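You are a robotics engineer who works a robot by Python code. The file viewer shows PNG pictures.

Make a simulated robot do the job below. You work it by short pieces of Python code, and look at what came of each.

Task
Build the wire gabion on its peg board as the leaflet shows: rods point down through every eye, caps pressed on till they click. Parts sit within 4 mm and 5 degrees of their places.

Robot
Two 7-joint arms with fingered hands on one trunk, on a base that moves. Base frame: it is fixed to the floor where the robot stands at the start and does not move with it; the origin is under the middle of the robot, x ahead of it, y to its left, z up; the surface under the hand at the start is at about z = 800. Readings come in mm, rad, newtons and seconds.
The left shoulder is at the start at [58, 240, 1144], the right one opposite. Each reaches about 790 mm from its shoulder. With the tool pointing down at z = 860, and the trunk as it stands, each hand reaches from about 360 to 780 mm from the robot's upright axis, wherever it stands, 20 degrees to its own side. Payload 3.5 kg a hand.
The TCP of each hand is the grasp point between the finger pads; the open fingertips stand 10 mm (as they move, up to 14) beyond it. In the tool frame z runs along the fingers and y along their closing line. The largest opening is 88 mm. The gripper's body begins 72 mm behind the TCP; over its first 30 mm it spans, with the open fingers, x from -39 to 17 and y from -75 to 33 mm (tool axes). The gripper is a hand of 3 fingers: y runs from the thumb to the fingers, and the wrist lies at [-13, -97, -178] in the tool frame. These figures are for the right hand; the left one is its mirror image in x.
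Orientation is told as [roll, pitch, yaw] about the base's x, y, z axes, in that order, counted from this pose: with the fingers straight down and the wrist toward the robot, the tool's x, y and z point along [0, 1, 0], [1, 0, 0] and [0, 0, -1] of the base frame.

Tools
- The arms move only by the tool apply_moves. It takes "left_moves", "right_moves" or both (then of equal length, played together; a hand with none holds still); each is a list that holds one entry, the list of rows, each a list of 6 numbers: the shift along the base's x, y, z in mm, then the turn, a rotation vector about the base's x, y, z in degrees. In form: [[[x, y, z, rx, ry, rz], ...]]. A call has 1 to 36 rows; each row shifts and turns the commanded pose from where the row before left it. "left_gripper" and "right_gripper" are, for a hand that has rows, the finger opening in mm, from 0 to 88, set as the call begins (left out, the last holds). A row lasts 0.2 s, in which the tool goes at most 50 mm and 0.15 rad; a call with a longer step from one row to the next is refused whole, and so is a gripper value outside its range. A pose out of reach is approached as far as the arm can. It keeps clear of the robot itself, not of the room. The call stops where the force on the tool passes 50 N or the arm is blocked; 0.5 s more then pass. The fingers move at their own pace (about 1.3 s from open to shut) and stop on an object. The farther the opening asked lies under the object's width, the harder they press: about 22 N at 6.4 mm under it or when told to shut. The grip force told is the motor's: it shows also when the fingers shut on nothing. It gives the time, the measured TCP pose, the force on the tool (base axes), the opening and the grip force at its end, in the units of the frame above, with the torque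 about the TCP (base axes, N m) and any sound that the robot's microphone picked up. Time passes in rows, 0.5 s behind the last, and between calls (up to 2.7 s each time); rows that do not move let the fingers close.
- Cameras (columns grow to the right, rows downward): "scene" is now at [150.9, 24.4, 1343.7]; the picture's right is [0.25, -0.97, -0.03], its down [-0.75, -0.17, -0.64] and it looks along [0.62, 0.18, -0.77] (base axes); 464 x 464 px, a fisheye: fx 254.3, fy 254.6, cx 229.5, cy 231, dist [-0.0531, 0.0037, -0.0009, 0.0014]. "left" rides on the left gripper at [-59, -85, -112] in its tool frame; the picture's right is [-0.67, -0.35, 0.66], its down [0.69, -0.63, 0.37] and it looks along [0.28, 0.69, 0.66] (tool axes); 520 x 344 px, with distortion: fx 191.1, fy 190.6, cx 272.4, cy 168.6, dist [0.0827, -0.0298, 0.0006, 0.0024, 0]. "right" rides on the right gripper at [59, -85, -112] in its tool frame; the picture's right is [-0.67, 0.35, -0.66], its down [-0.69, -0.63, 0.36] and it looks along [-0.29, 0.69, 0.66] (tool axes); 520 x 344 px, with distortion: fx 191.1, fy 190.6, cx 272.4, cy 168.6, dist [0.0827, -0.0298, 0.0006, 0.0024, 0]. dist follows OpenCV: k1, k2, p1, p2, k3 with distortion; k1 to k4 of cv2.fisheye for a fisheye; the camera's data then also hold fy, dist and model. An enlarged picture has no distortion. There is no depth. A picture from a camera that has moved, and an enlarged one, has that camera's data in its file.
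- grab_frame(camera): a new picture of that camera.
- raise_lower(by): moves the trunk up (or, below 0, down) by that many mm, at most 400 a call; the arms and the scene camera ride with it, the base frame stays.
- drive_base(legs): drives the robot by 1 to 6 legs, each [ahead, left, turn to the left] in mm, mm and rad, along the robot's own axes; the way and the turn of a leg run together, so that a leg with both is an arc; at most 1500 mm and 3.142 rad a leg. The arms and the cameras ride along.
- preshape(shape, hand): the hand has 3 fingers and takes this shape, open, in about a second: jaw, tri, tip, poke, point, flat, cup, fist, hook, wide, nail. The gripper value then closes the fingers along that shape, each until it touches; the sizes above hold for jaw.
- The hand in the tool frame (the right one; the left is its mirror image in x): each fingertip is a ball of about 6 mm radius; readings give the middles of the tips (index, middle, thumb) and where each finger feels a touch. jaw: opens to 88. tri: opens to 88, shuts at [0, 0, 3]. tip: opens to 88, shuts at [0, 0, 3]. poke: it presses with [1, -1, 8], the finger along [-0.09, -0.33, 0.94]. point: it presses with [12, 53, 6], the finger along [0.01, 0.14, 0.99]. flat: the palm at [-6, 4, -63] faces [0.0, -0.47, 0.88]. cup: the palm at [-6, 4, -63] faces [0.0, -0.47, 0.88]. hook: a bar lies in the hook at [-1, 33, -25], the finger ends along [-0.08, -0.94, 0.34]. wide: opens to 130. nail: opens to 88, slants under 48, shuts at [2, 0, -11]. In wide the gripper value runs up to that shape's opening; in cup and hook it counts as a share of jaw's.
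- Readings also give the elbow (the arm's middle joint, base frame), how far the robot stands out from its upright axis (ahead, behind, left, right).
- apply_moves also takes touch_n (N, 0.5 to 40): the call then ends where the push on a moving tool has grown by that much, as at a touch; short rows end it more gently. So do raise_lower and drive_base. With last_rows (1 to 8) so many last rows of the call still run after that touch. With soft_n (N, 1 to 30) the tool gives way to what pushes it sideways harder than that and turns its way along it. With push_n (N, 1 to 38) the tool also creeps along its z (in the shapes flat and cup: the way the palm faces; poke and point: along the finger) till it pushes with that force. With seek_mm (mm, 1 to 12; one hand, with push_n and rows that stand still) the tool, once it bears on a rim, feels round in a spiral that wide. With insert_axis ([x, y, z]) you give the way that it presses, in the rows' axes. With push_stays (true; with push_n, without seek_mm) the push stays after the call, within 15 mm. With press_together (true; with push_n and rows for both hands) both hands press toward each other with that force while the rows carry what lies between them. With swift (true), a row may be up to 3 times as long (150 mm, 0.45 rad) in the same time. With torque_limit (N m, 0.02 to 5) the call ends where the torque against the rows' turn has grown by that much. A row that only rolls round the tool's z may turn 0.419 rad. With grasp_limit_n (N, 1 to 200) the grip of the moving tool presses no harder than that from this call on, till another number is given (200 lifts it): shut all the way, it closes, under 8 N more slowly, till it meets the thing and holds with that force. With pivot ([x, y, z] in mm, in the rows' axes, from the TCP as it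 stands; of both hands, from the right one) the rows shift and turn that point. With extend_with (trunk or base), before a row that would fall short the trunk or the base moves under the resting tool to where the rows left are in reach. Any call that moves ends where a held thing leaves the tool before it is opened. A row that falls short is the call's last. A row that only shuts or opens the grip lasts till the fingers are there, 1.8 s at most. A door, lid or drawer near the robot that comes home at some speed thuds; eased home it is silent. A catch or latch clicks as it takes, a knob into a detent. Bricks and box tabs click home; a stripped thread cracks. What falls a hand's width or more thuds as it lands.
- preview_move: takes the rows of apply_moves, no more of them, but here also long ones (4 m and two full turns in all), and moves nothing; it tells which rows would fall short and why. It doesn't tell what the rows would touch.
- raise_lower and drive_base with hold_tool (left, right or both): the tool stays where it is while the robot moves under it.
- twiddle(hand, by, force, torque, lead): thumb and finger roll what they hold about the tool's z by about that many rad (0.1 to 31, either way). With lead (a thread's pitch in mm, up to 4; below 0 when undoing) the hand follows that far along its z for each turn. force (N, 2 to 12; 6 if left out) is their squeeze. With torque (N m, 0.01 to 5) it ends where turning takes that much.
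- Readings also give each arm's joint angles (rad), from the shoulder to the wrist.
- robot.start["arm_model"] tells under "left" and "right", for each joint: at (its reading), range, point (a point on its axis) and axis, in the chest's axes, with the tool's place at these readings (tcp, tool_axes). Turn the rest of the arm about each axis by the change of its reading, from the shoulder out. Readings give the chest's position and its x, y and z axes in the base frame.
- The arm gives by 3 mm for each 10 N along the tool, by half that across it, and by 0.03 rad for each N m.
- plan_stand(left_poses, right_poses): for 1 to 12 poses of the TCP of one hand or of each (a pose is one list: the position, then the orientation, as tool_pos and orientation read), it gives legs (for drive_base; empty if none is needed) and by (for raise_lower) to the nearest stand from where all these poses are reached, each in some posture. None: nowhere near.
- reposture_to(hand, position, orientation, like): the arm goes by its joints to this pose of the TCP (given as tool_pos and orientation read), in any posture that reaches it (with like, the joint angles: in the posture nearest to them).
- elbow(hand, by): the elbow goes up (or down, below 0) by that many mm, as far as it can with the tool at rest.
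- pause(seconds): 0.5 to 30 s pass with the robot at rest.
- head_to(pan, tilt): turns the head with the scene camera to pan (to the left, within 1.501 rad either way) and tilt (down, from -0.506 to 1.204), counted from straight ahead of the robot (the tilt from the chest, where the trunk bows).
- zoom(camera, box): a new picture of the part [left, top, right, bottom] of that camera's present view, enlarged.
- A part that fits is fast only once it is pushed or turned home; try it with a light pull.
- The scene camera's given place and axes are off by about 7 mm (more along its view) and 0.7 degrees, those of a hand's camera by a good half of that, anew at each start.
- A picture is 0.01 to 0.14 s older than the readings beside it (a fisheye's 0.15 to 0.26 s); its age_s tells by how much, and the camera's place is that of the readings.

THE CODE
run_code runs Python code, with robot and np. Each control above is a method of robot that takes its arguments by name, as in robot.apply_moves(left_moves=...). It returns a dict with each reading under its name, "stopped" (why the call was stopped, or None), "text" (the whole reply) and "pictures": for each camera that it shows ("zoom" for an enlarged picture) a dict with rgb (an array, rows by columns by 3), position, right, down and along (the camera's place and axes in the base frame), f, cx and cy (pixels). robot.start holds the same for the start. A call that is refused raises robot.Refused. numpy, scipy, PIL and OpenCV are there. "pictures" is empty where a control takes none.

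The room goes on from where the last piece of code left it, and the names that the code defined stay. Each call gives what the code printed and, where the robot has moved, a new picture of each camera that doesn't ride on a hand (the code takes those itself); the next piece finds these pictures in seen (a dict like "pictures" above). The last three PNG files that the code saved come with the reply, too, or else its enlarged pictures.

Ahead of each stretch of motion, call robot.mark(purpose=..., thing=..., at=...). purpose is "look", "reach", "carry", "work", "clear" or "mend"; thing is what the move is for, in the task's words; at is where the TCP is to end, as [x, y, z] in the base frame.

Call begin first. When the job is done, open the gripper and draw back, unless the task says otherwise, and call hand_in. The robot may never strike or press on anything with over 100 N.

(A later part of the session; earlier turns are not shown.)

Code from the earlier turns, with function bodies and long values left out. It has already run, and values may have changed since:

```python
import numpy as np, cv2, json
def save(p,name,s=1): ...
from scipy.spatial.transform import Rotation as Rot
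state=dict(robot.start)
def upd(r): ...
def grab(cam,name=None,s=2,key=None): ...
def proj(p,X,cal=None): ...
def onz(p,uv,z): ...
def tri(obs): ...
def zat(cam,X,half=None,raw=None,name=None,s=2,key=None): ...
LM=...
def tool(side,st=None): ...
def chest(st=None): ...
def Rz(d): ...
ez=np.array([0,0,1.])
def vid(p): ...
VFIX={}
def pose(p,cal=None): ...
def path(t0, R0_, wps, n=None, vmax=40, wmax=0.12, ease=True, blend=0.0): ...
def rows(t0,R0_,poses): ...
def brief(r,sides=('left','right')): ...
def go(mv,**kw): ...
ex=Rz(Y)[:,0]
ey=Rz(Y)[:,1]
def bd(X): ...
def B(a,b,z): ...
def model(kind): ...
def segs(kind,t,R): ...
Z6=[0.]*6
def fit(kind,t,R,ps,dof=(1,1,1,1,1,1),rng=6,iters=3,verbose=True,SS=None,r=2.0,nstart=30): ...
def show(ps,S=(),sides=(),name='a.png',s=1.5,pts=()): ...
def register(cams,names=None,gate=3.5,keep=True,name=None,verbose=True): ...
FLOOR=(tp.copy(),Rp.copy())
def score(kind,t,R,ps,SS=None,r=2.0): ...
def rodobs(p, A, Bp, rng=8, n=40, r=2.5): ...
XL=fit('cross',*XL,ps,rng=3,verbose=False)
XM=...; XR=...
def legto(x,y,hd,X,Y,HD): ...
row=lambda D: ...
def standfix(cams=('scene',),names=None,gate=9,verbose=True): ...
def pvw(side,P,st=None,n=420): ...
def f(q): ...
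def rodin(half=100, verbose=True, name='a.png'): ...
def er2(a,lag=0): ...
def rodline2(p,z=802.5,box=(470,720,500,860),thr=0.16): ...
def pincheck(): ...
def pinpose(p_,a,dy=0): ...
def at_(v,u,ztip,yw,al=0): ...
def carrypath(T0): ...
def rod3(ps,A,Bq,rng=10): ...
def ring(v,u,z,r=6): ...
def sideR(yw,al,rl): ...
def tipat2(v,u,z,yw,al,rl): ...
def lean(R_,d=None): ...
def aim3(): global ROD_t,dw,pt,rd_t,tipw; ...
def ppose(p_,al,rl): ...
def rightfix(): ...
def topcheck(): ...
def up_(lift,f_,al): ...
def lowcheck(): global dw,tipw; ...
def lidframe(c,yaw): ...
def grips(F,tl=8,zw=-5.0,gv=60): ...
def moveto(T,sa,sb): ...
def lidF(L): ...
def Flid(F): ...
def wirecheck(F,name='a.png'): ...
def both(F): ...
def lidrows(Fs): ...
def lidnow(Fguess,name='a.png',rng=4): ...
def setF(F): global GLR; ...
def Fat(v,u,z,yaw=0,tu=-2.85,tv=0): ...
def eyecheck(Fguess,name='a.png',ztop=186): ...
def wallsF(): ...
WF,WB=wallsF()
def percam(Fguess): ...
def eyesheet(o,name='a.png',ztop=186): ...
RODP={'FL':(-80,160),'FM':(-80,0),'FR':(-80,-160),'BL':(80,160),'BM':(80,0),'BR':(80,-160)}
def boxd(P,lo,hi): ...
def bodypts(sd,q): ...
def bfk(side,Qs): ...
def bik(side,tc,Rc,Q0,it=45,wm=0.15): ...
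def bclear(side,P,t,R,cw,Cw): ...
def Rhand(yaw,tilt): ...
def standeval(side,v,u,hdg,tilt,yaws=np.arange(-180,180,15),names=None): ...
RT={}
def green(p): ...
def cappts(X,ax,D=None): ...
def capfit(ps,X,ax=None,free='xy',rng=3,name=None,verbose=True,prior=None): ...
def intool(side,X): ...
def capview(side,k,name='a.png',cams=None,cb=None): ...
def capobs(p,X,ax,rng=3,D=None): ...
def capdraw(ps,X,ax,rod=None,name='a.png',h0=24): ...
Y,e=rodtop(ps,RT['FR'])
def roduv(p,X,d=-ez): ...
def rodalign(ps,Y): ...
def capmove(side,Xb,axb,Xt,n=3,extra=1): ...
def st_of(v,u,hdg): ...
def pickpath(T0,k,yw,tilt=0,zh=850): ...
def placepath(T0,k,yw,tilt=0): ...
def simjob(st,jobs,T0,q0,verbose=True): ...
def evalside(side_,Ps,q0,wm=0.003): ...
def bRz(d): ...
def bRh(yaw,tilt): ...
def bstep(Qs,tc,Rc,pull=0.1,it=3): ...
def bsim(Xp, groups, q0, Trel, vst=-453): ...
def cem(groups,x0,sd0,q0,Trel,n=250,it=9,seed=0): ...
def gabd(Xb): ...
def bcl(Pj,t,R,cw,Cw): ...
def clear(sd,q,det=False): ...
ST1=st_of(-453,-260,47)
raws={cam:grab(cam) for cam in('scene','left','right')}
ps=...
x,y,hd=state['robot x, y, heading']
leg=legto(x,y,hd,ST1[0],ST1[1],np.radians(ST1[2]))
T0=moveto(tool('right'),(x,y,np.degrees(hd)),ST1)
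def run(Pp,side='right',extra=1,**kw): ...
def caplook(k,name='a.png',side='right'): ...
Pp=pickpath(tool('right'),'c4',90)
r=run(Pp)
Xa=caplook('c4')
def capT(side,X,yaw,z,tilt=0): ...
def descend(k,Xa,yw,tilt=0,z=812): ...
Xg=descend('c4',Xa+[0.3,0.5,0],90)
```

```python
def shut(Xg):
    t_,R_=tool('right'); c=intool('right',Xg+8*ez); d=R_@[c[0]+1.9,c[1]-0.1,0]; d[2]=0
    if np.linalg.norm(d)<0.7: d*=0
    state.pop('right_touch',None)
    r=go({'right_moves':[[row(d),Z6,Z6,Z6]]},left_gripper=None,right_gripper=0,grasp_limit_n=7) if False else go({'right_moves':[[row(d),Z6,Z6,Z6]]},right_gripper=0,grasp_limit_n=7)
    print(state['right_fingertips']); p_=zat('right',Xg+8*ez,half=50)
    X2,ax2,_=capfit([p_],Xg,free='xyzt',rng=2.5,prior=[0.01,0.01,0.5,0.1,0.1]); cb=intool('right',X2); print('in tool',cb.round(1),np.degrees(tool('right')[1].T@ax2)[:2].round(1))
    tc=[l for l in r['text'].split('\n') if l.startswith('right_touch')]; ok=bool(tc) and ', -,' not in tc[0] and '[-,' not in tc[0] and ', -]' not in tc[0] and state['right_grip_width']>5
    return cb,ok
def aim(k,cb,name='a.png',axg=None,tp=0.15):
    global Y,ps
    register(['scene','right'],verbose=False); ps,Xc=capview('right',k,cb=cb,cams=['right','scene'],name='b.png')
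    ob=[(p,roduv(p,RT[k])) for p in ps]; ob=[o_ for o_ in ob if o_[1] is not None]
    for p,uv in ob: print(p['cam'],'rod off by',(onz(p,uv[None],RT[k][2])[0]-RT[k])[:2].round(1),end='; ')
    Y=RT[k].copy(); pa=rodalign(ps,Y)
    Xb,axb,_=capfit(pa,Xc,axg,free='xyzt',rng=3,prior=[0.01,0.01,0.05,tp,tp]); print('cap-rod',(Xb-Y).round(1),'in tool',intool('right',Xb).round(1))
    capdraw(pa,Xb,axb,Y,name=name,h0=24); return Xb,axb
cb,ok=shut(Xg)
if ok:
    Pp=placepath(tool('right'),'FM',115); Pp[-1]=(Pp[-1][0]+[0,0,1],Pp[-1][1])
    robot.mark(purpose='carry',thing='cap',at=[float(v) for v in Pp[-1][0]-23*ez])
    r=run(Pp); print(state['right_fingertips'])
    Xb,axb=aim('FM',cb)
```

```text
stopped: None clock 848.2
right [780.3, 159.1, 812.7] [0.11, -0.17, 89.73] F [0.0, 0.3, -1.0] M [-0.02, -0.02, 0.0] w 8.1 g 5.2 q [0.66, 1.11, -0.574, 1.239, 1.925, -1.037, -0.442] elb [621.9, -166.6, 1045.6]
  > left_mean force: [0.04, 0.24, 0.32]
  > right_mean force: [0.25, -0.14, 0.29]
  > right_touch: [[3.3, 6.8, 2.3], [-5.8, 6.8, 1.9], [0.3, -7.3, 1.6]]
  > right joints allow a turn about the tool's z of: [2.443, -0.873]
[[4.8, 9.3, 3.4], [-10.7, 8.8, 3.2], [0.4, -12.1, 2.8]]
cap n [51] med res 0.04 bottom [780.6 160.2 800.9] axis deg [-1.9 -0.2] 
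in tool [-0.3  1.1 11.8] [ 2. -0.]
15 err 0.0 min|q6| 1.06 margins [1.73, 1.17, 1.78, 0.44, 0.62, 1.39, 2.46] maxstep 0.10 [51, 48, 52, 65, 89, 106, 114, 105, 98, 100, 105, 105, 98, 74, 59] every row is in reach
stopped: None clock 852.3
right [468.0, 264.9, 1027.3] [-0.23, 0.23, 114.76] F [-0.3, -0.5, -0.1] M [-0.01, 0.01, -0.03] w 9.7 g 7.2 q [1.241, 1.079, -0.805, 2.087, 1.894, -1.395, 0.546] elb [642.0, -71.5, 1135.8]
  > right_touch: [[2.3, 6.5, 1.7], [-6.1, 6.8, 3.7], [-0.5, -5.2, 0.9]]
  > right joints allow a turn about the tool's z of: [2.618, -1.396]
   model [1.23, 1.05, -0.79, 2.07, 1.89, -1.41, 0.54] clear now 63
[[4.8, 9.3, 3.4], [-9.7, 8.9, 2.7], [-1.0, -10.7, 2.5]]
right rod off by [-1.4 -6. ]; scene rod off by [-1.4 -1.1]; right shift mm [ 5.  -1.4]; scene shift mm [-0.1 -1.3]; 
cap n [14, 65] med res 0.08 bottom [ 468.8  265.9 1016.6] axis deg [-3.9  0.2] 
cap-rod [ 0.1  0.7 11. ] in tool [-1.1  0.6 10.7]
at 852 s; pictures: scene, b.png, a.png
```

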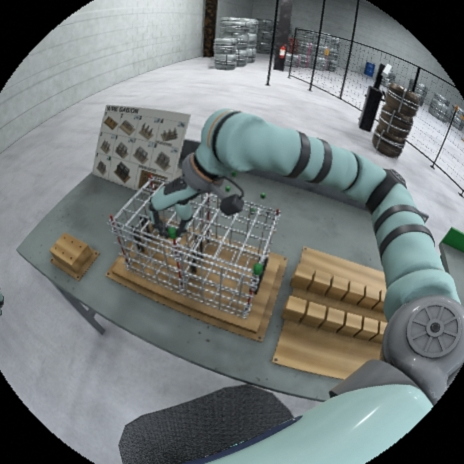

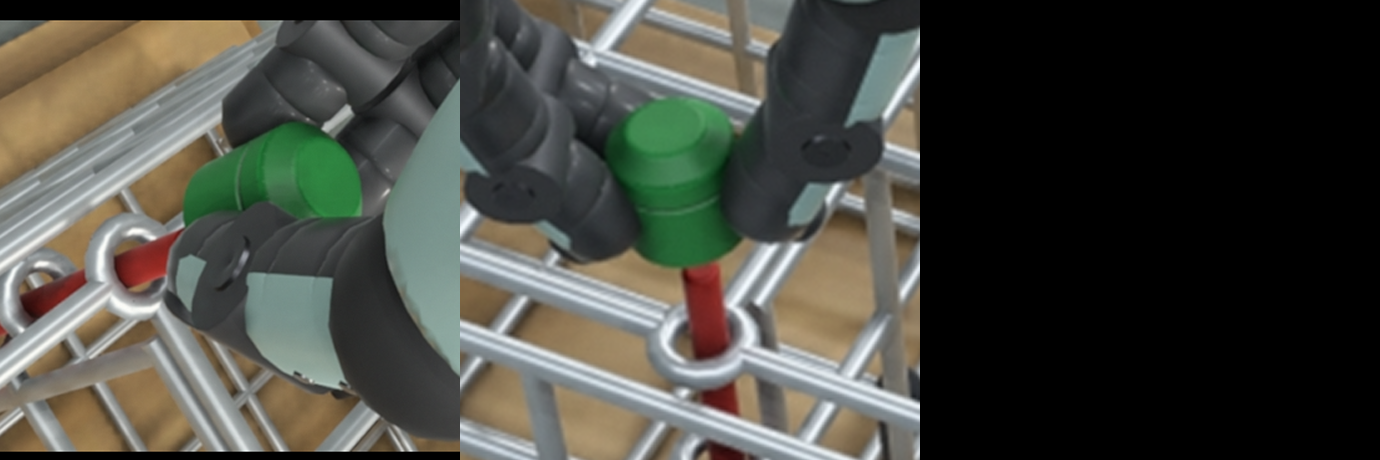

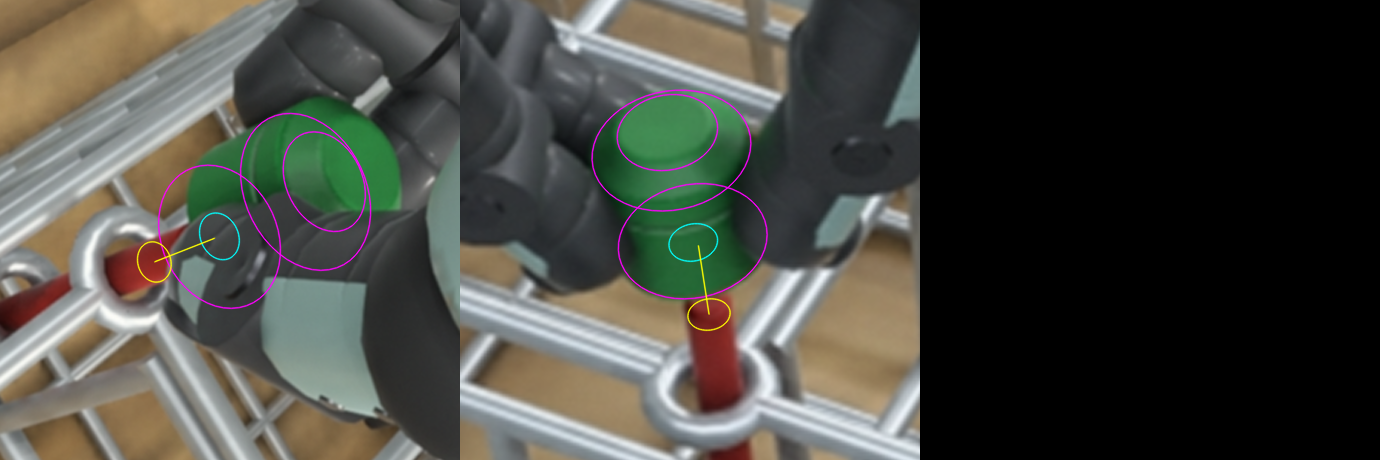

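```python
def rodalign(ps,Y):
    out=[]; d=-ez
    for p in ps:
        ob=rodobs(p,Y+d*2,Y+d*42,rng=4,n=30)
        if len(ob)<3: print(p['cam'],'no rod',end='; '); out.append(p); continue
        m=ob[0][2]; of=np.array([(o_[1]-(Y+d*(2+40*o_[0])))@m for o_ in ob]); o0=np.median(of[:max(5,len(of)//2)])
        dd=proj(p,Y)[0]-proj(p,Y+o0*m)[0]; q=dict(p); im=np.asarray(p['rgb']).astype(np.uint8); q['rgb']=cv2.warpAffine(im,np.array([[1,0,dd[0]],[0,1,dd[1]]]),im.shape[1::-1],flags=cv2.INTER_LINEAR,borderMode=cv2.BORDER_REPLICATE)
        print(p['cam'],'n',len(ob),'rod aside',(o0*m)[:2].round(1),'sd %.2f'%of.std(),end='; '); out.append(q)
    print(); return out
def aim(k,cb,name='a.png',axg=None,tp=0.1):
    global Y,ps
    register(['scene','right'],verbose=False); ps,Xc=capview('right',k,cb=cb,cams=['right','scene'],name='b.png')
    Y=RT[k].copy(); pa=rodalign(ps,Y)
    Xb,axb,_=capfit(pa,Xc,axg,free='xyzt',rng=3,prior=[0.01,0.01,0.05,tp,tp]); print('cap-rod',(Xb-Y).round(1),'in tool',intool('right',Xb).round(1))
    capdraw(pa,Xb,axb,Y,name=name,h0=24); return Xb,axb
Xb,axb=aim('FM',cb)
```

```text
right n 9 rod aside [-0.5  0.1] sd 0.15; scene n 15 rod aside [-0.1  0.1] sd 0.12; 
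cap n [49, 67] med res 0.08 bottom [ 468.1  264.4 1015.7] axis deg [-2.6  5.2] 
cap-rod [-0.7 -0.8 10.2] in tool [ 0.2 -0.4 11.6]
at 852 s; pictures: b.png, a.png
```

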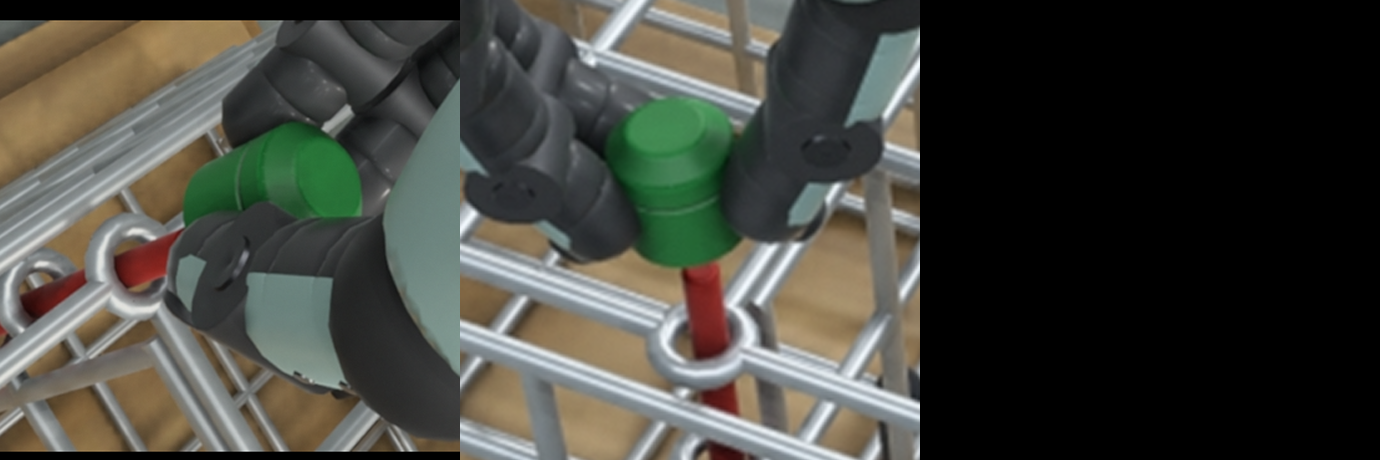

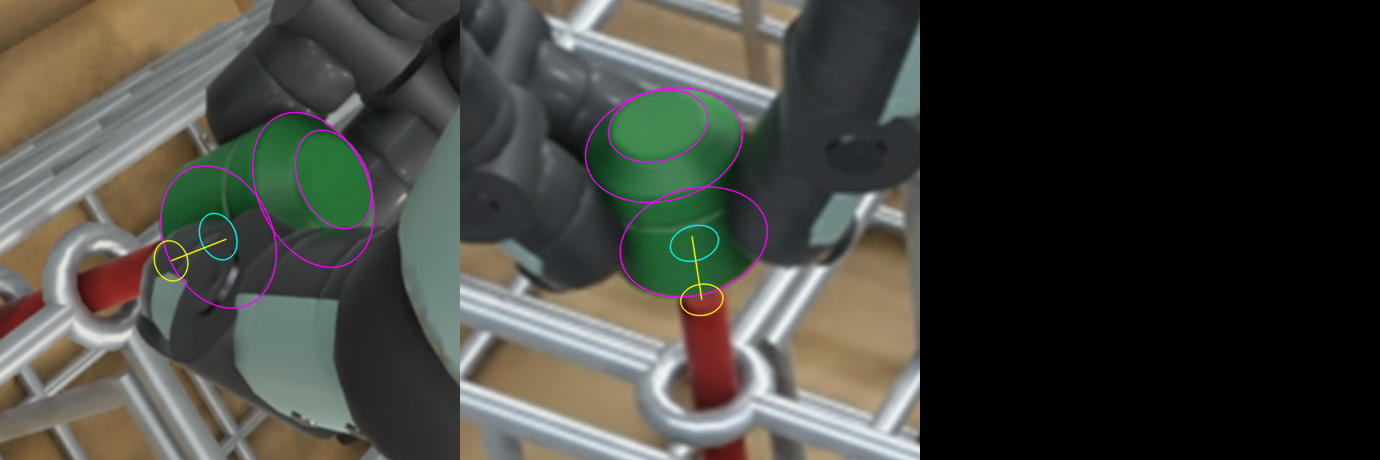

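```python
def slip(k,Xb,axb,f=0.7,depth=8.5):
    axm=ez+f*(axb-ez); axm/=np.linalg.norm(axm); Xm=Xb+8*(axb-axm)*0.5
    mv=capmove('right',Xm,axm,RT[k]+2.5*ez,n=3,extra=0); n=int(np.ceil((depth+2.5)/2.2)); mv['right_moves'][0]+=[row([0,0,-(depth+2.5)/n])]*n+[Z6]
    t_,_=tool('right'); robot.mark(purpose='work',thing='cap',at=[float(v) for v in t_+RT[k]-Xm-12*ez])
    cb_=intool('right',Xb); r=go(mv,touch_n=3); print(state['right_fingertips']); return cb_
cb=slip('FM',Xb,axb)
Xb,axb=aim('FM',cb)
```

```text
stopped: None clock 854.5
right [469.6, 263.6, 1008.0] [-0.06, -3.9, 115.16] F [-1.0, 0.6, -0.9] M [0.01, 0.01, 0.02] w 9.7 g 7.3 q [1.127, 1.087, -0.763, 2.115, 1.808, -1.293, 0.468] elb [643.8, -87.9, 1117.5]
  > right_touch: [[3.5, 7.3, 1.9], [-5.8, 6.3, 2.4], [-0.3, -5.6, 1.3]]
  > right joints allow a turn about the tool's z of: [2.618, -1.571]
[[4.8, 9.3, 3.4], [-9.7, 8.9, 2.7], [-1.0, -10.7, 2.5]]
right no rod; scene n 5 rod aside [-0.2  0.3] sd 0.18; 
cap n [50, 67] med res 0.11 bottom [469.3 264.5 998.4] axis deg [-0.9 -0.4] 
cap-rod [ 0.6 -0.7 -7.2] in tool [-0.1  0.3  9.7]
at 854 s; pictures: scene, b.png, a.png
```

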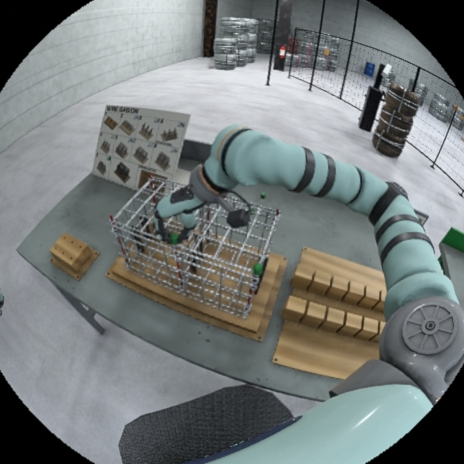

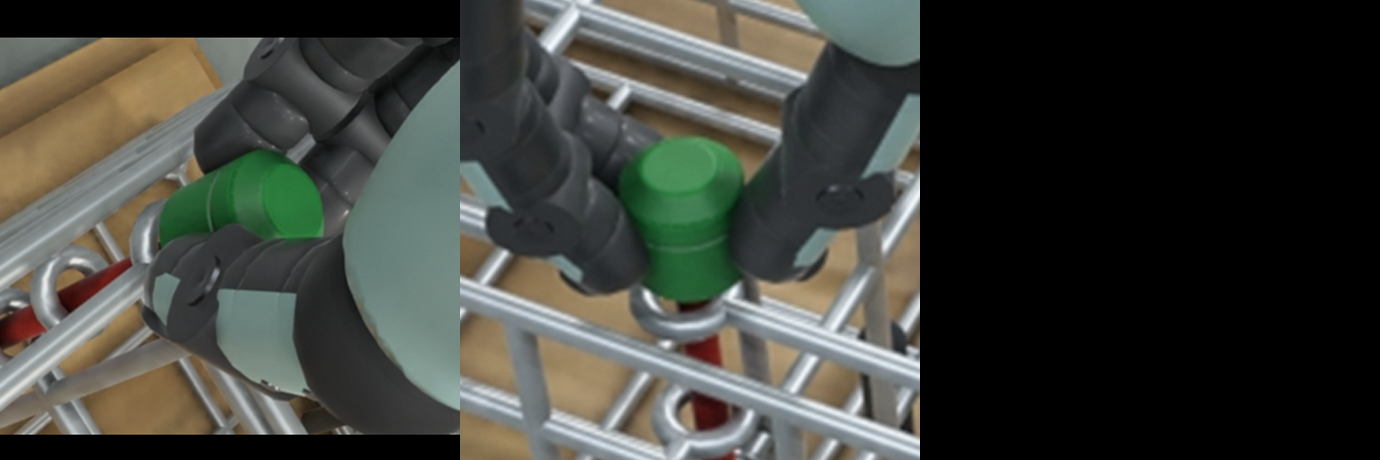

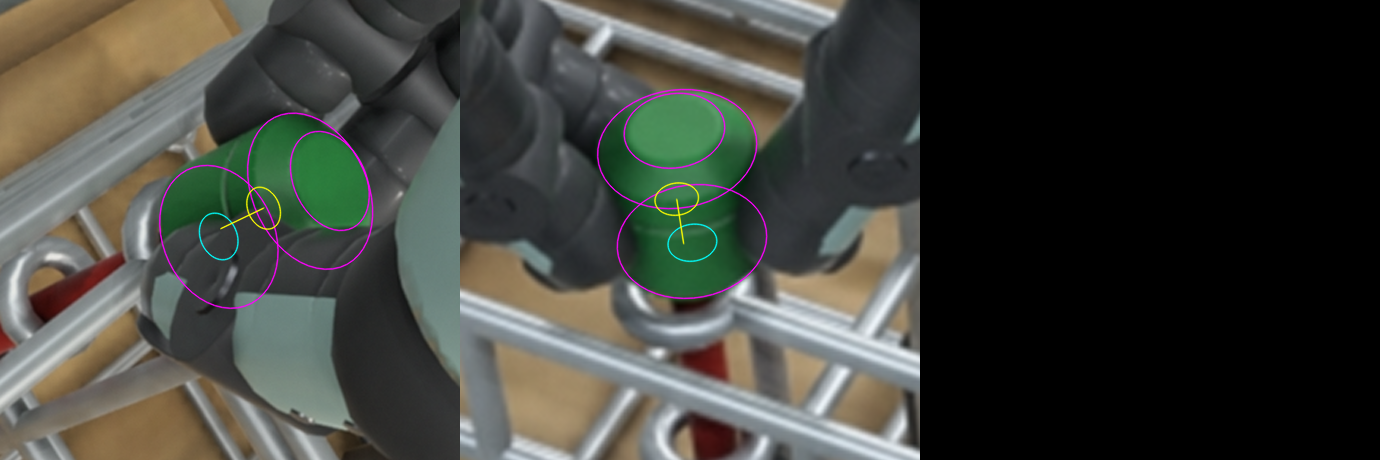

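```python
def press(d,lim=14,tn=12):
    t1_,_=tool('right'); n=int(np.ceil(d/1.1)); state.pop('heard',None)
    r=go({'right_moves':[[row([0,0,-d/n])]*n+[Z6]]},touch_n=tn,grasp_limit_n=lim,right_gripper=0)
    print(state['right_fingertips'],'down',(tool('right')[0]-t1_).round(1)); return 'snap' in r['text'] or 'click' in r['text']
ok=press(9); print(ok)
Xb,axb=aim('FM',cb-[0,0,1.5])
```

```text
stopped: None clock 856.9
right [468.2, 263.9, 1002.9] [-0.06, -4.13, 115.22] F [0.2, -0.7, 10.2] M [0.05, 0.02, 0.0] w 8.4 g 14.2 q [1.115, 1.08, -0.766, 2.112, 1.789, -1.283, 0.461] elb [644.5, -87.2, 1112.3]
  > right_touch: [[5.6, 5.7, 2.9], [-7.6, 5.6, 4.8], [-0.3, -6.4, 2.1]]
  > right joints allow a turn about the tool's z of: [1.745, -1.571]
  > heard: snap
[[6.3, 9.6, 3.2], [-9.8, 8.7, 1.7], [1.4, -9.9, 2.1]] down [-1.4  0.3 -5.1]
True
right no rod; scene n 4 rod aside [-0.4  0.5] sd 0.13; 
cap n [47, 55] med res 0.11 bottom [468.9 265.1 995.7] axis deg [-0.9 -0.9] 
cap-rod [ 0.1 -0.1 -9.8] in tool [-1.1  0.3  7.2]
at 857 s; pictures: scene, b.png, a.png
```

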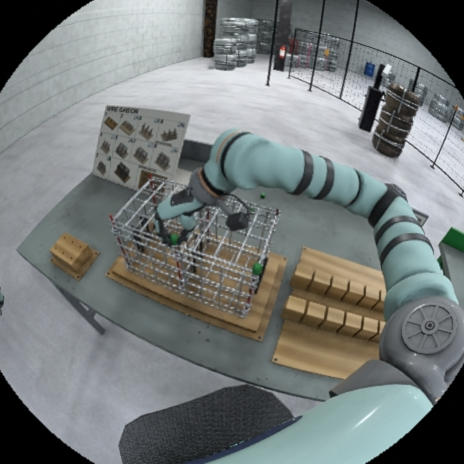

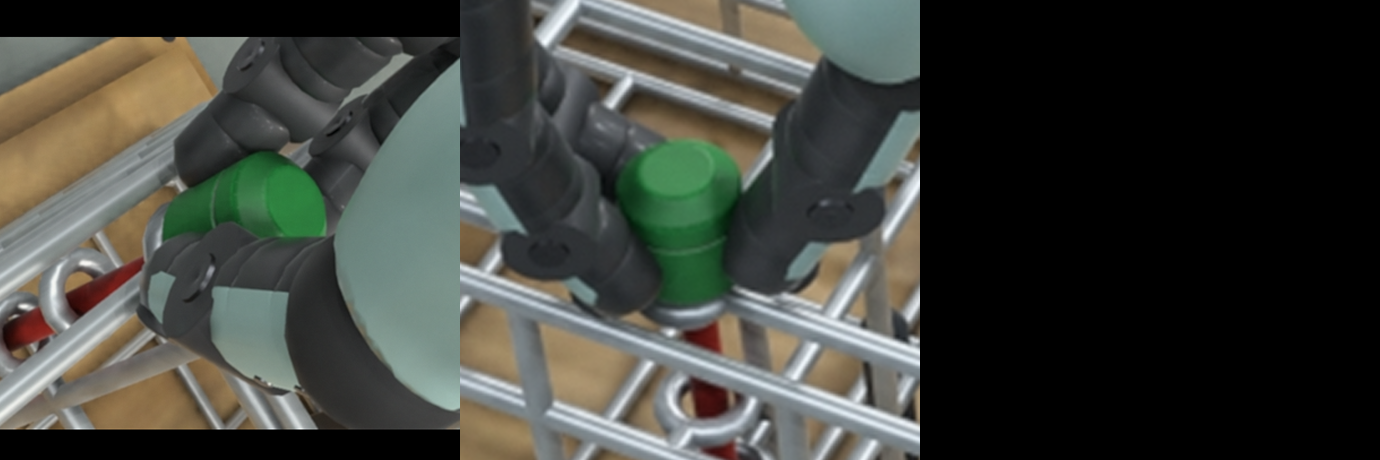

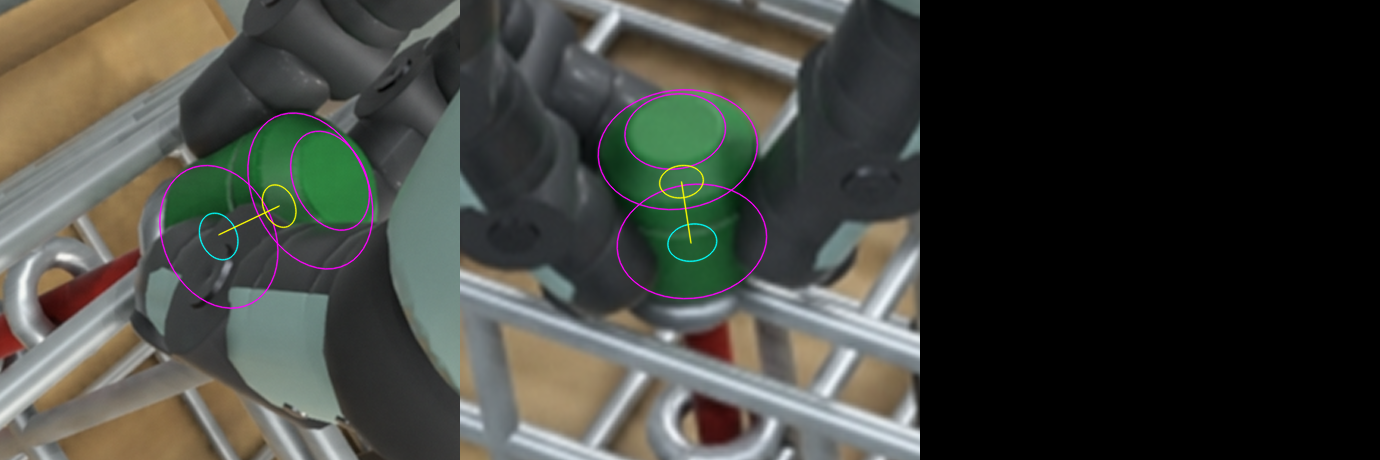

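```python
def release(nextk,yw,tilt=0,zh=856):
    t_,R_=tool('right'); robot.mark(purpose='clear',thing='cap',at=[float(v) for v in t_*[1,1,0]+[0,0,1045]])
    go({'right_moves':[[row([0,0,4.0])]]})
    t_,R_=tool('right'); Pp=pickpath((t_,R_),nextk,yw,tilt,zh); Pp=[(t_+[0,0,2],R_)]+Pp
    print([bd(p[0]).round(0).tolist() for p in Pp[:5]])
    robot.mark(purpose='reach',thing='cap',at=[float(v) for v in capT('right',LM[nextk],yw,812,tilt)[0]])
    return Pp
Pp=release('c3',85)
r=run(Pp,right_gripper=26)
Xa=caplook('c3')
register(['scene'],verbose=False); p_=zat('scene',RT['FM']); Xf_,axf_,_=capfit([p_],RT['FM']-10*ez,free='xyt',rng=2); capdraw([p_],Xf_,axf_,name='b.png')
```

```text
stopped: None clock 857.3
right [469.0, 263.9, 1004.8] [0.0, -3.95, 115.22] F [0.2, 0.2, 3.6] M [0.02, -0.01, 0.01] w 8.3 g 13.7 q [1.121, 1.082, -0.768, 2.11, 1.796, -1.286, 0.463] elb [640.9, -84.7, 1110.8]
  > right_touch: [[5.4, 6.6, 2.6], [-7.1, 6.2, 3.6], [0.2, -6.2, 2.1]]
  > right joints allow a turn about the tool's z of: [1.745, -1.571]
[[-79.0, -2.0, 187.0], [-79.0, -2.0, 206.0], [-61.0, -6.0, 229.0], [-25.0, -13.0, 233.0], [16.0, -21.0, 233.0]]
15 err 0.0 min|q6| 1.14 margins [1.76, 1.31, 1.79, 0.41, 0.76, 1.39, 2.52] maxstep 0.13 [38, 56, 82, 100, 94, 91, 96, 110, 124, 114, 90, 77, 73, 72, 74] every row is in reach
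stopped: None clock 861.5
right [817.1, 227.9, 854.9] [0.06, 0.11, 84.63] F [-0.9, 0.4, -0.3] M [0.0, -0.01, 0.01] w 26.0 g 0.1 q [0.953, 0.972, -0.648, 0.941, 1.885, -1.14, -0.356] elb [629.0, -87.2, 1062.1]
  > right joints allow a turn about the tool's z of: [2.269, -0.349]
   model [0.97, 0.96, -0.66, 0.91, 1.89, -1.14, -0.37] clear now 73
cap n [73] med res 0.10 bottom [818.5 230.6 800. ] axis deg [-0. -0.] 
cap n [73] med res 0.01 bottom [819.1 231.5 798.3] axis deg [ 0. -0.] 
vs LM [-1.   3.1 -0. ] in tool [-1.2  3.  54.9]
cap n [90] med res 0.10 bottom [472.  265.8 995.5] axis deg [0.1 0.2]
at 862 s; pictures: scene, a.png, b.png
```

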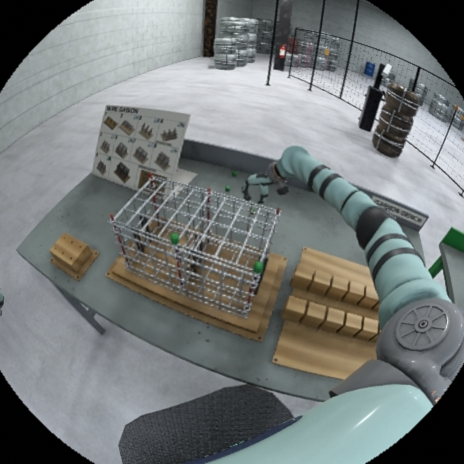

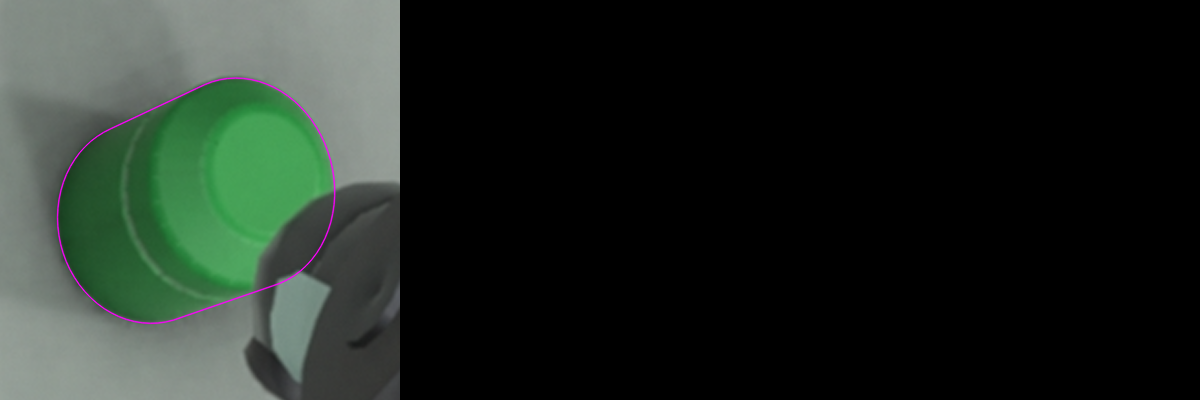

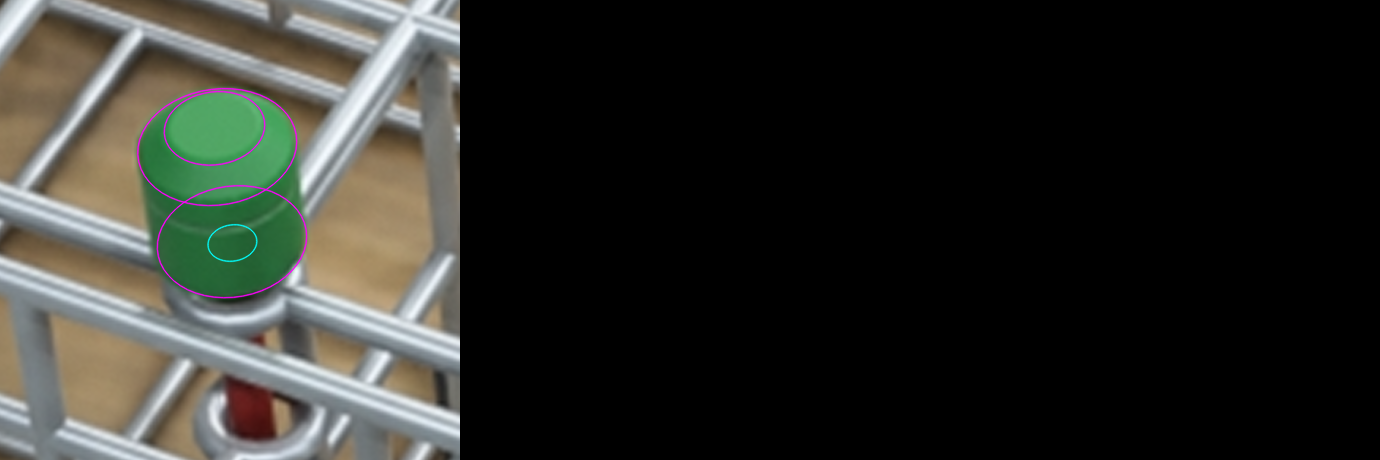

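```python
def lidfit(cams=('scene','left'),name=None):
    ps_=[]
    for cam in cams:
        raw=grab(cam); Rr,tr=pose(raw)
        for vv,uu in((0,0),(-40,100),(40,100),(-40,-100),(40,-100)):
            X=B(vv,uu,171)
            if (X-tr)@Rr[:,2]<0.35*np.linalg.norm(X-tr): continue
            p=zat(cam,X,half=(100 if uu==0 else 55),raw=raw)
            if p is not None: ps_.append(p)
    L=fit('flat',*Flid(Fat(1,1,170.6,yaw=0.1,tu=0,tv=0)),ps_,rng=3.5,verbose=False); F=lidF(L)
    print('lid',bd(F[0]).round(1),np.degrees(Rot.from_matrix(Rz(-5.12)@F[1]).as_rotvec()).round(2).tolist(),'score %.2f'%score('flat',*L,ps_),len(ps_))
    if name: show(ps_[:4],segs('flat',*L),s=1.2,name=name)
    return F
register(['scene','left'])
F=lidfit(name='b.png')
pl=[]
for k in('FM','FR'):
    X=B(*RODP[k],175.5); ps_=[zat('scene',X),zat('left',X)]; ps_=[p for p in ps_ if p is not None]
    Xf_,axf_,_=capfit(ps_,X,free='xyzt',rng=4); print(k,(bd(Xf_)-[*RODP[k],0]).round(1))
    if k=='FM': capdraw(ps_,Xf_,axf_,name='a.png',h0=35)
```

```text
scene fix [-0.2  0.1  0.2] [ 0.1 -0.1  0.2] {'sFL': 0.0, 'sFR': 0.1, 'sBR': 0.3, 'rFL': 0.1, 'rBL': 0.7, 'bFL': 0.1, 'bFR': 0.1, 'bBR': 0.1}
left fix [-0.6 -0.5 -1.7] [ 0.   0.9 -0. ] {'sFR': 0.3, 'rFL': 0.2, 'rFR': 0.3, 'bFR': 0.2, 'bBR': 0.4}
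lid [  3.5  -0.1 170.5] [-0.03, 0.06, 0.16] score 0.21 10
cap n [90, 78] med res 0.15 bottom [472.5 266.4 995. ] axis deg [-0.3 -0. ] 
FM [  4.6  -0.1 175.5]
cap n [90, 82] med res 0.15 bottom [487.  106.4 994.8] axis deg [-0.3 -0. ] 
FR [  4.7  -0.8 175.3]
at 862 s; pictures: b.png, a.png
```

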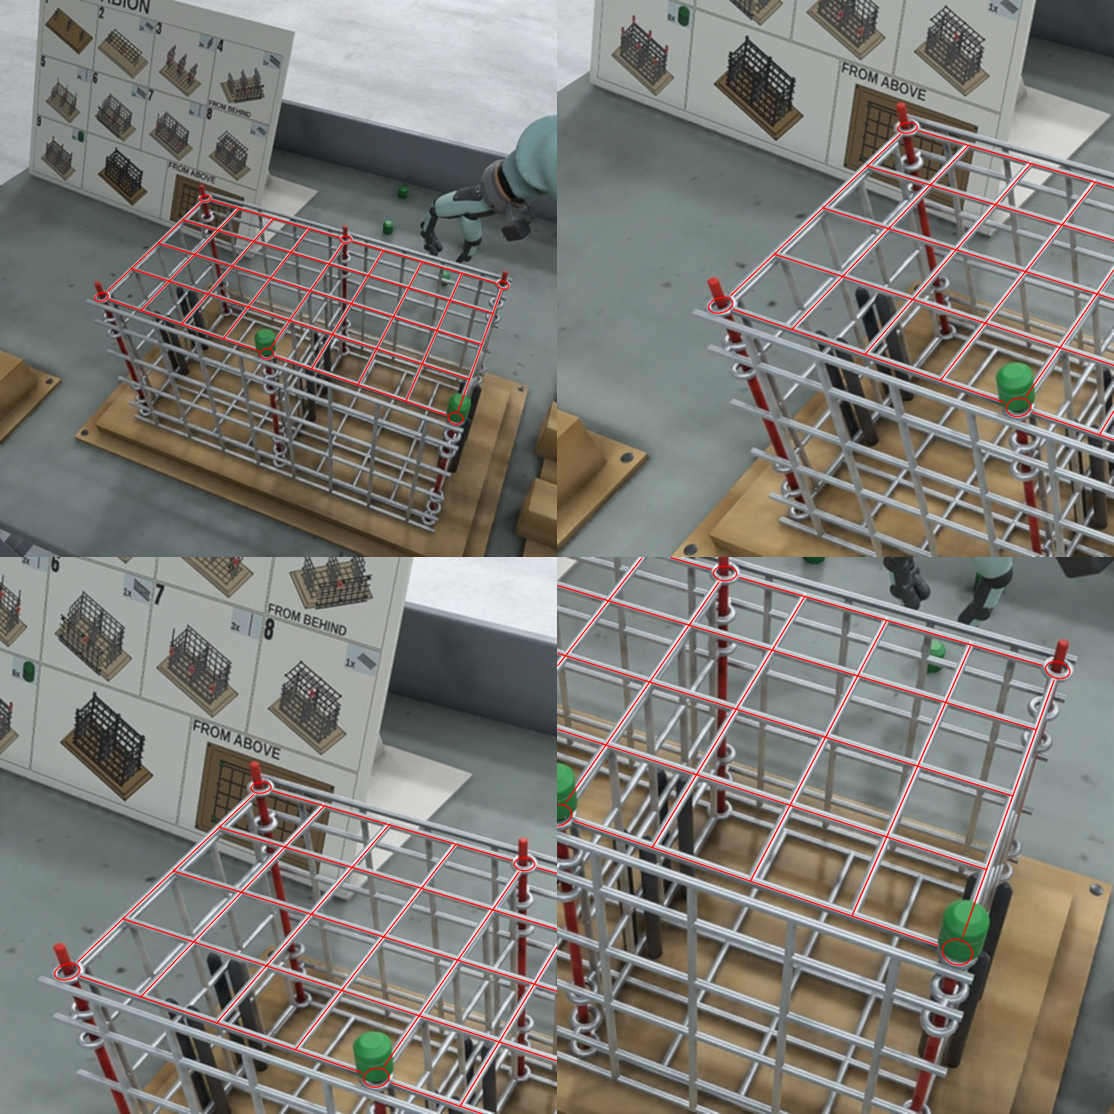

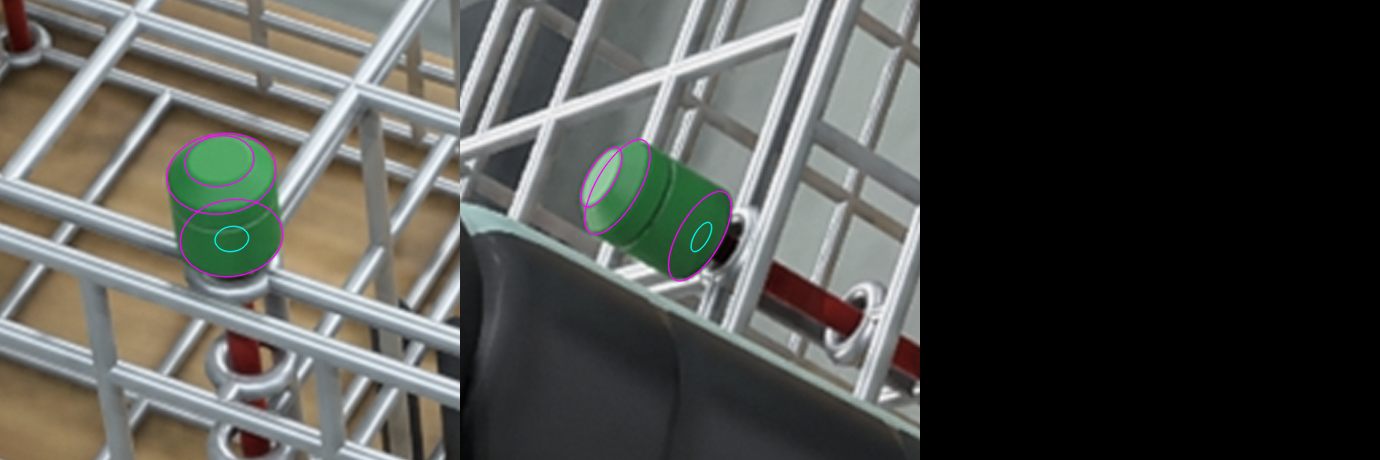

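```python
def gabpics(cams=('scene','left','right')):
    ps_=[]
    for cam in cams:
        raw=grab(cam); Rr,tr=pose(raw)
        for vv,uu,zz in[(v,u,z) for u in(160,0,-160) for v,z in((-50,130),(50,130),(0,50))]:
            X=B(vv,uu,zz); d=X-tr
            if d@Rr[:,2]<0.45*np.linalg.norm(d): continue
            p=zat(cam,X,half=float(np.clip(120/np.linalg.norm(d)*(254 if cam=='scene' else 220),45,120)),raw=raw)
            if p is not None: ps_.append(p)
    return ps_
def report(kind,nm,L,Lnom):
    W,E=model(kind); pts=np.array([x for w in W for x in w]); lo,hi=pts.min(0),pts.max(0); cs=np.array([[a,b,(lo[2]+hi[2])/2] for a in(lo[0],hi[0]) for b in(lo[1],hi[1])]); cen=cs.mean(0)
    f=lambda L_,x: bd(L_[0]+x@L_[1].T); ang=np.degrees(Rot.from_matrix(L[1]@Lnom[1].T).magnitude())
    print(nm,'centre err',(f(L,cen)-f(Lnom,cen)).round(1),'ang %.1f'%ang,'corners',[(f(Lnom,c).round(0).astype(int).tolist(),(f(L,c)-f(Lnom,c)).round(1).tolist()) for c in cs])
def snapR(R): 
    Bm=np.c_[ex,ey,ez]; return Bm@np.round(Bm.T@R)
NOM={'WF':('wall',(B(-90,0,2.5),snapR(WF[1]))),'WB':('wall',(B(90,0,2.5),snapR(WB[1]))),'XL':('cross',(B(0,160,7),snapR(XL[1]))),'XM':('cross',(B(0,0,7),snapR(XM[1]))),'XR':('cross',(B(0,-160,7),snapR(XR[1]))),'FLOOR':('flat',(B(0,0,2.3),snapR(FLOOR[1])))}
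def survey(ps_,names=None):
    out={}
    for nm in names or NOM:
        kind,Ln=NOM[nm]; L=fit(kind,*Ln,ps_,rng=3.5,verbose=False,nstart=16); out[nm]=L; print('score %.2f'%score(kind,*L,ps_),end=' '); report(kind,nm,L,Ln)
    return out
register(['scene','left','right'],verbose=False)
gp_=gabpics(); print([p['cam'] for p in gp_]); SV=survey(gp_)
```

```text
['scene', 'scene', 'scene', 'scene', 'scene', 'scene', 'scene', 'scene', 'scene', 'left', 'left', 'left', 'left', 'left', 'left', 'left', 'left', 'left']
score 0.25 WF centre err [ 1.7 -0.8 -0. ] ang 1.9 corners [([-90, -168, 2], [-0.7, -0.9, 0.1]), ([-90, -168, 170], [5.0, -0.8, 0.0]), ([-90, 168, 2], [-1.5, -0.9, -0.1]), ([-90, 168, 170], [4.1, -0.8, -0.2])]
score 0.20 WB centre err [1.5 1.5 0. ] ang 0.6 corners [([90, 168, 2], [-0.2, 1.5, 0.1]), ([90, 168, 170], [1.3, 1.4, 0.1]), ([90, -168, 2], [1.7, 1.5, 0.0]), ([90, -168, 170], [3.2, 1.4, 0.0])]
score 0.09 XL centre err [ 0.3 -1.1  0.1] ang 0.6 corners [([-68, 160, 7], [0.1, -2.2, 0.3]), ([-68, 160, 167], [0.6, -1.3, 0.3]), ([68, 160, 7], [0.1, -1.0, -0.1]), ([68, 160, 167], [0.6, -0.1, -0.1])]
score 0.11 XM centre err [-2.7 -2.5  6.4] ang 0.6 corners [([-68, 0, 7], [-2.9, -3.5, 6.6]), ([-68, 0, 167], [-2.4, -2.7, 6.6]), ([68, 0, 7], [-2.9, -2.3, 6.2]), ([68, 0, 167], [-2.4, -1.6, 6.2])]
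score 0.16 XR centre err [ 7.3 -1.8 -2.3] ang 3.3 corners [([-68, -160, 7], [10.0, -4.7, -4.5]), ([-68, -160, 167], [4.8, -5.3, -4.5]), ([68, -160, 7], [9.8, 1.8, -0.0]), ([68, -160, 167], [4.6, 1.2, -0.1])]
score 0.18 FLOOR centre err [ 1.8  1.8 -2.1] ang 0.5 corners [([80, 160, 2], [1.0, 2.2, -1.0]), ([-80, 160, 2], [1.0, 1.3, -1.7]), ([80, -160, 2], [2.7, 2.2, -2.5]), ([-80, -160, 2], [2.7, 1.3, -3.2])]
at 862 s; pictures: 8365_zoom.png, 8366_zoom.png, 8367_zoom.png
```

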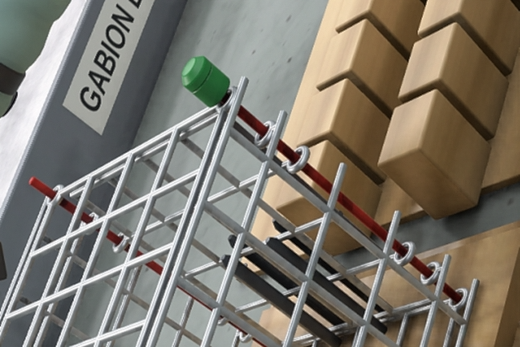

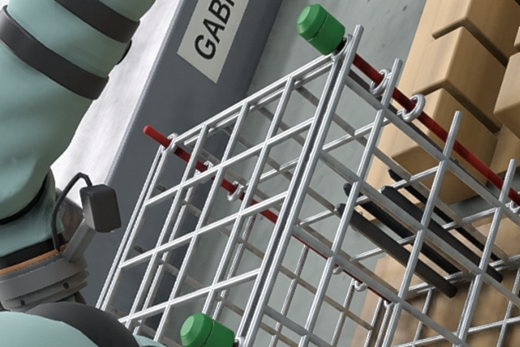

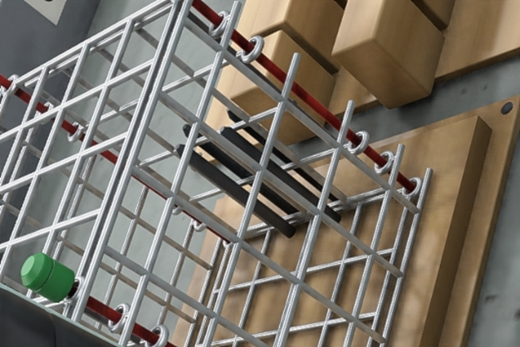

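```python
def rodsnow(keys,cams=('scene','left','right'),upd_=True):
    raws={cam:grab(cam) for cam in cams}
    for k in keys:
        v,u=RODP[k]; X=RT[k]; ps_=[zat(cam,X,raw=raws[cam]) for cam in raws if (X-pose(raws[cam])[1])@pose(raws[cam])[0][:,2]>0.4*np.linalg.norm(X-pose(raws[cam])[1])]; ps_=[p for p in ps_ if p is not None]
        ob=[(p,roduv(p,X)) for p in ps_]; ob=[o_ for o_ in ob if o_[1] is not None]; Zs=[onz(p,uv[None],B(0,0,185.8)[2])[0] for p,uv in ob]
        print(k,[(p['cam'],(bd(Z)-[v,u,0])[:2].round(1).tolist()) for (p,uv),Z in zip(ob,Zs)])
        sc=[Z for (p,uv),Z in zip(ob,Zs) if p['cam']=='scene']
        if upd_ and sc: RT[k]=sc[0]
rodsnow(['FL','BL','BM','BR'])
Xg=descend('c3',Xa+[0.2,0.0,0],85,z=813)
```

```text
FL [('scene', [4.0, -0.5])]
BL [('scene', [2.6, 1.2])]
BM [('scene', [2.7, 0.4])]
BR [('scene', [4.2, 0.6]), ('left', [3.2, 0.9])]
5 err 0.0 min|q6| 1.08 margins [2.01, 1.27, 1.91, 0.75, 0.98, 1.73, 2.5] maxstep 0.03 [74, 68, 64, 60, 56] every row is in reach
stopped: None clock 862.8
right [816.6, 229.7, 813.4] [0.11, 0.06, 85.31] F [-0.3, 0.3, -0.2] M [-0.01, 0.02, 0.05] w 26.0 g 0.1 q [0.941, 0.883, -0.63, 0.808, 1.874, -1.094, -0.487] elb [619.2, -69.8, 1045.4]
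  > right joints allow a turn about the tool's z of: [2.094, -0.175]
   model [0.95, 0.87, -0.64, 0.78, 1.87, -1.08, -0.5] clear now 61
cap n [62] med res 0.06 bottom [820.9 229.  800. ] axis deg [-0. -0.] 
cap n [62] med res 0.05 bottom [821.3 229.6 799.1] axis deg [-0.  0.] 
vs LM [ 2.1 -1.7 -0. ] in tool [-4.3 -0.4 13.4]
at 863 s; pictures: scene, a.png, b.png
```

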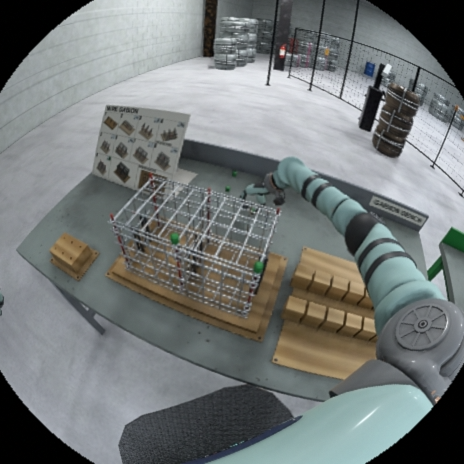

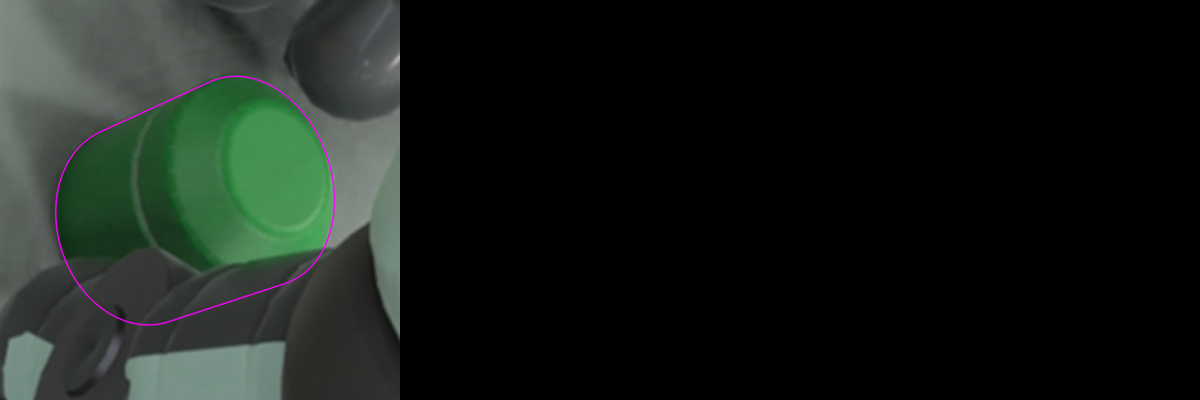

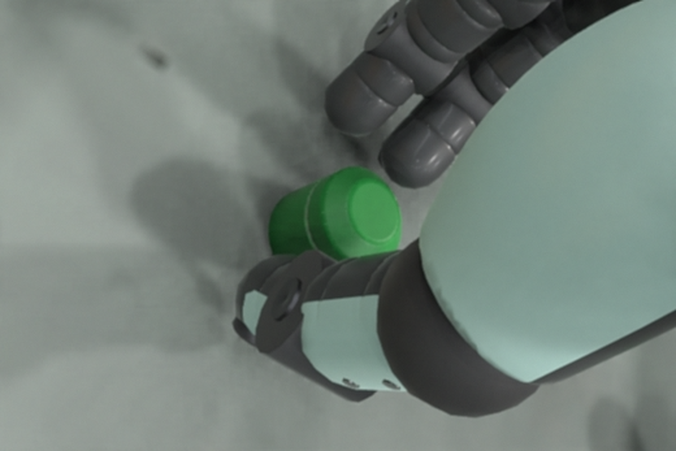

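```python
cb,ok=shut(Xg)
if ok:
    Pp=placepath(tool('right'),'FL',75); Pp[-1]=(Pp[-1][0]+[0,0,2],Pp[-1][1])
    robot.mark(purpose='carry',thing='cap',at=[float(v) for v in Pp[-1][0]-23*ez])
    r=run(Pp); print(state['right_fingertips'])
    Xb,axb=aim('FL',cb)
```

```text
stopped: None clock 864.1
right [819.2, 230.0, 813.3] [0.06, 0.06, 85.26] F [0.6, 0.7, -0.5] M [0.03, 0.0, -0.01] w 11.7 g 6.5 q [0.946, 0.88, -0.628, 0.792, 1.878, -1.1, -0.499] elb [622.3, -65.5, 1045.0]
  > left_mean force: [0.14, -0.24, 0.15]
  > right_mean force: [0.0, -0.09, 0.45]
  > right_touch: [[3.0, 6.5, 2.4], [-6.7, 6.8, 3.2], [-2.0, -6.8, 2.3]]
  > right joints allow a turn about the tool's z of: [2.094, -0.175]
[[4.8, 10.4, 3.1], [-9.4, 10.6, 2.3], [0.6, -11.3, 2.2]]
cap n [50] med res 0.05 bottom [820.2 230.3 800.8] axis deg [0.4 0.3] 
in tool [-1.   0.4 12.5] [-0.4  0.3]
16 err 0.0 min|q6| 1.12 margins [1.4, 1.0, 1.5, 0.81, 0.96, 1.28, 1.66] maxstep 0.15 [66, 71, 69, 70, 84, 110, 116, 108, 93, 87, 91, 105, 105, 96, 74, 60] every row is in reach
stopped: None clock 868.4
right [456.8, 425.3, 1027.6] [0.17, 0.0, 75.11] F [-0.2, 0.4, 0.0] M [-0.01, -0.03, -0.01] w 9.7 g 7.3 q [1.573, 0.632, -1.084, 1.593, 1.51, -1.56, 1.353] elb [581.3, 74.5, 1163.8]
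  > right_touch: [[3.0, 6.0, 2.1], [-7.9, 6.6, 2.4], [-1.2, -7.5, 2.2]]
  > right joints allow a turn about the tool's z of: [1.745, -1.745]
   model [1.56, 0.6, -1.07, 1.56, 1.5, -1.58, 1.34] clear now 66
[[5.7, 9.5, 2.3], [-10.3, 9.6, 2.8], [0.6, -11.3, 2.2]]
right n 12 rod aside [ 0.3 -0.3] sd 0.12; scene n 16 rod aside [ 0.3 -0.2] sd 0.29; 
cap n [42, 19] med res 0.10 bottom [ 455.5  420.  1023.6] axis deg [-2.3  0.8] 
cap-rod [-2.2 -5.3 18.3] in tool [-0.1 -5.5  4. ]
at 868 s; pictures: scene, b.png, a.png
```

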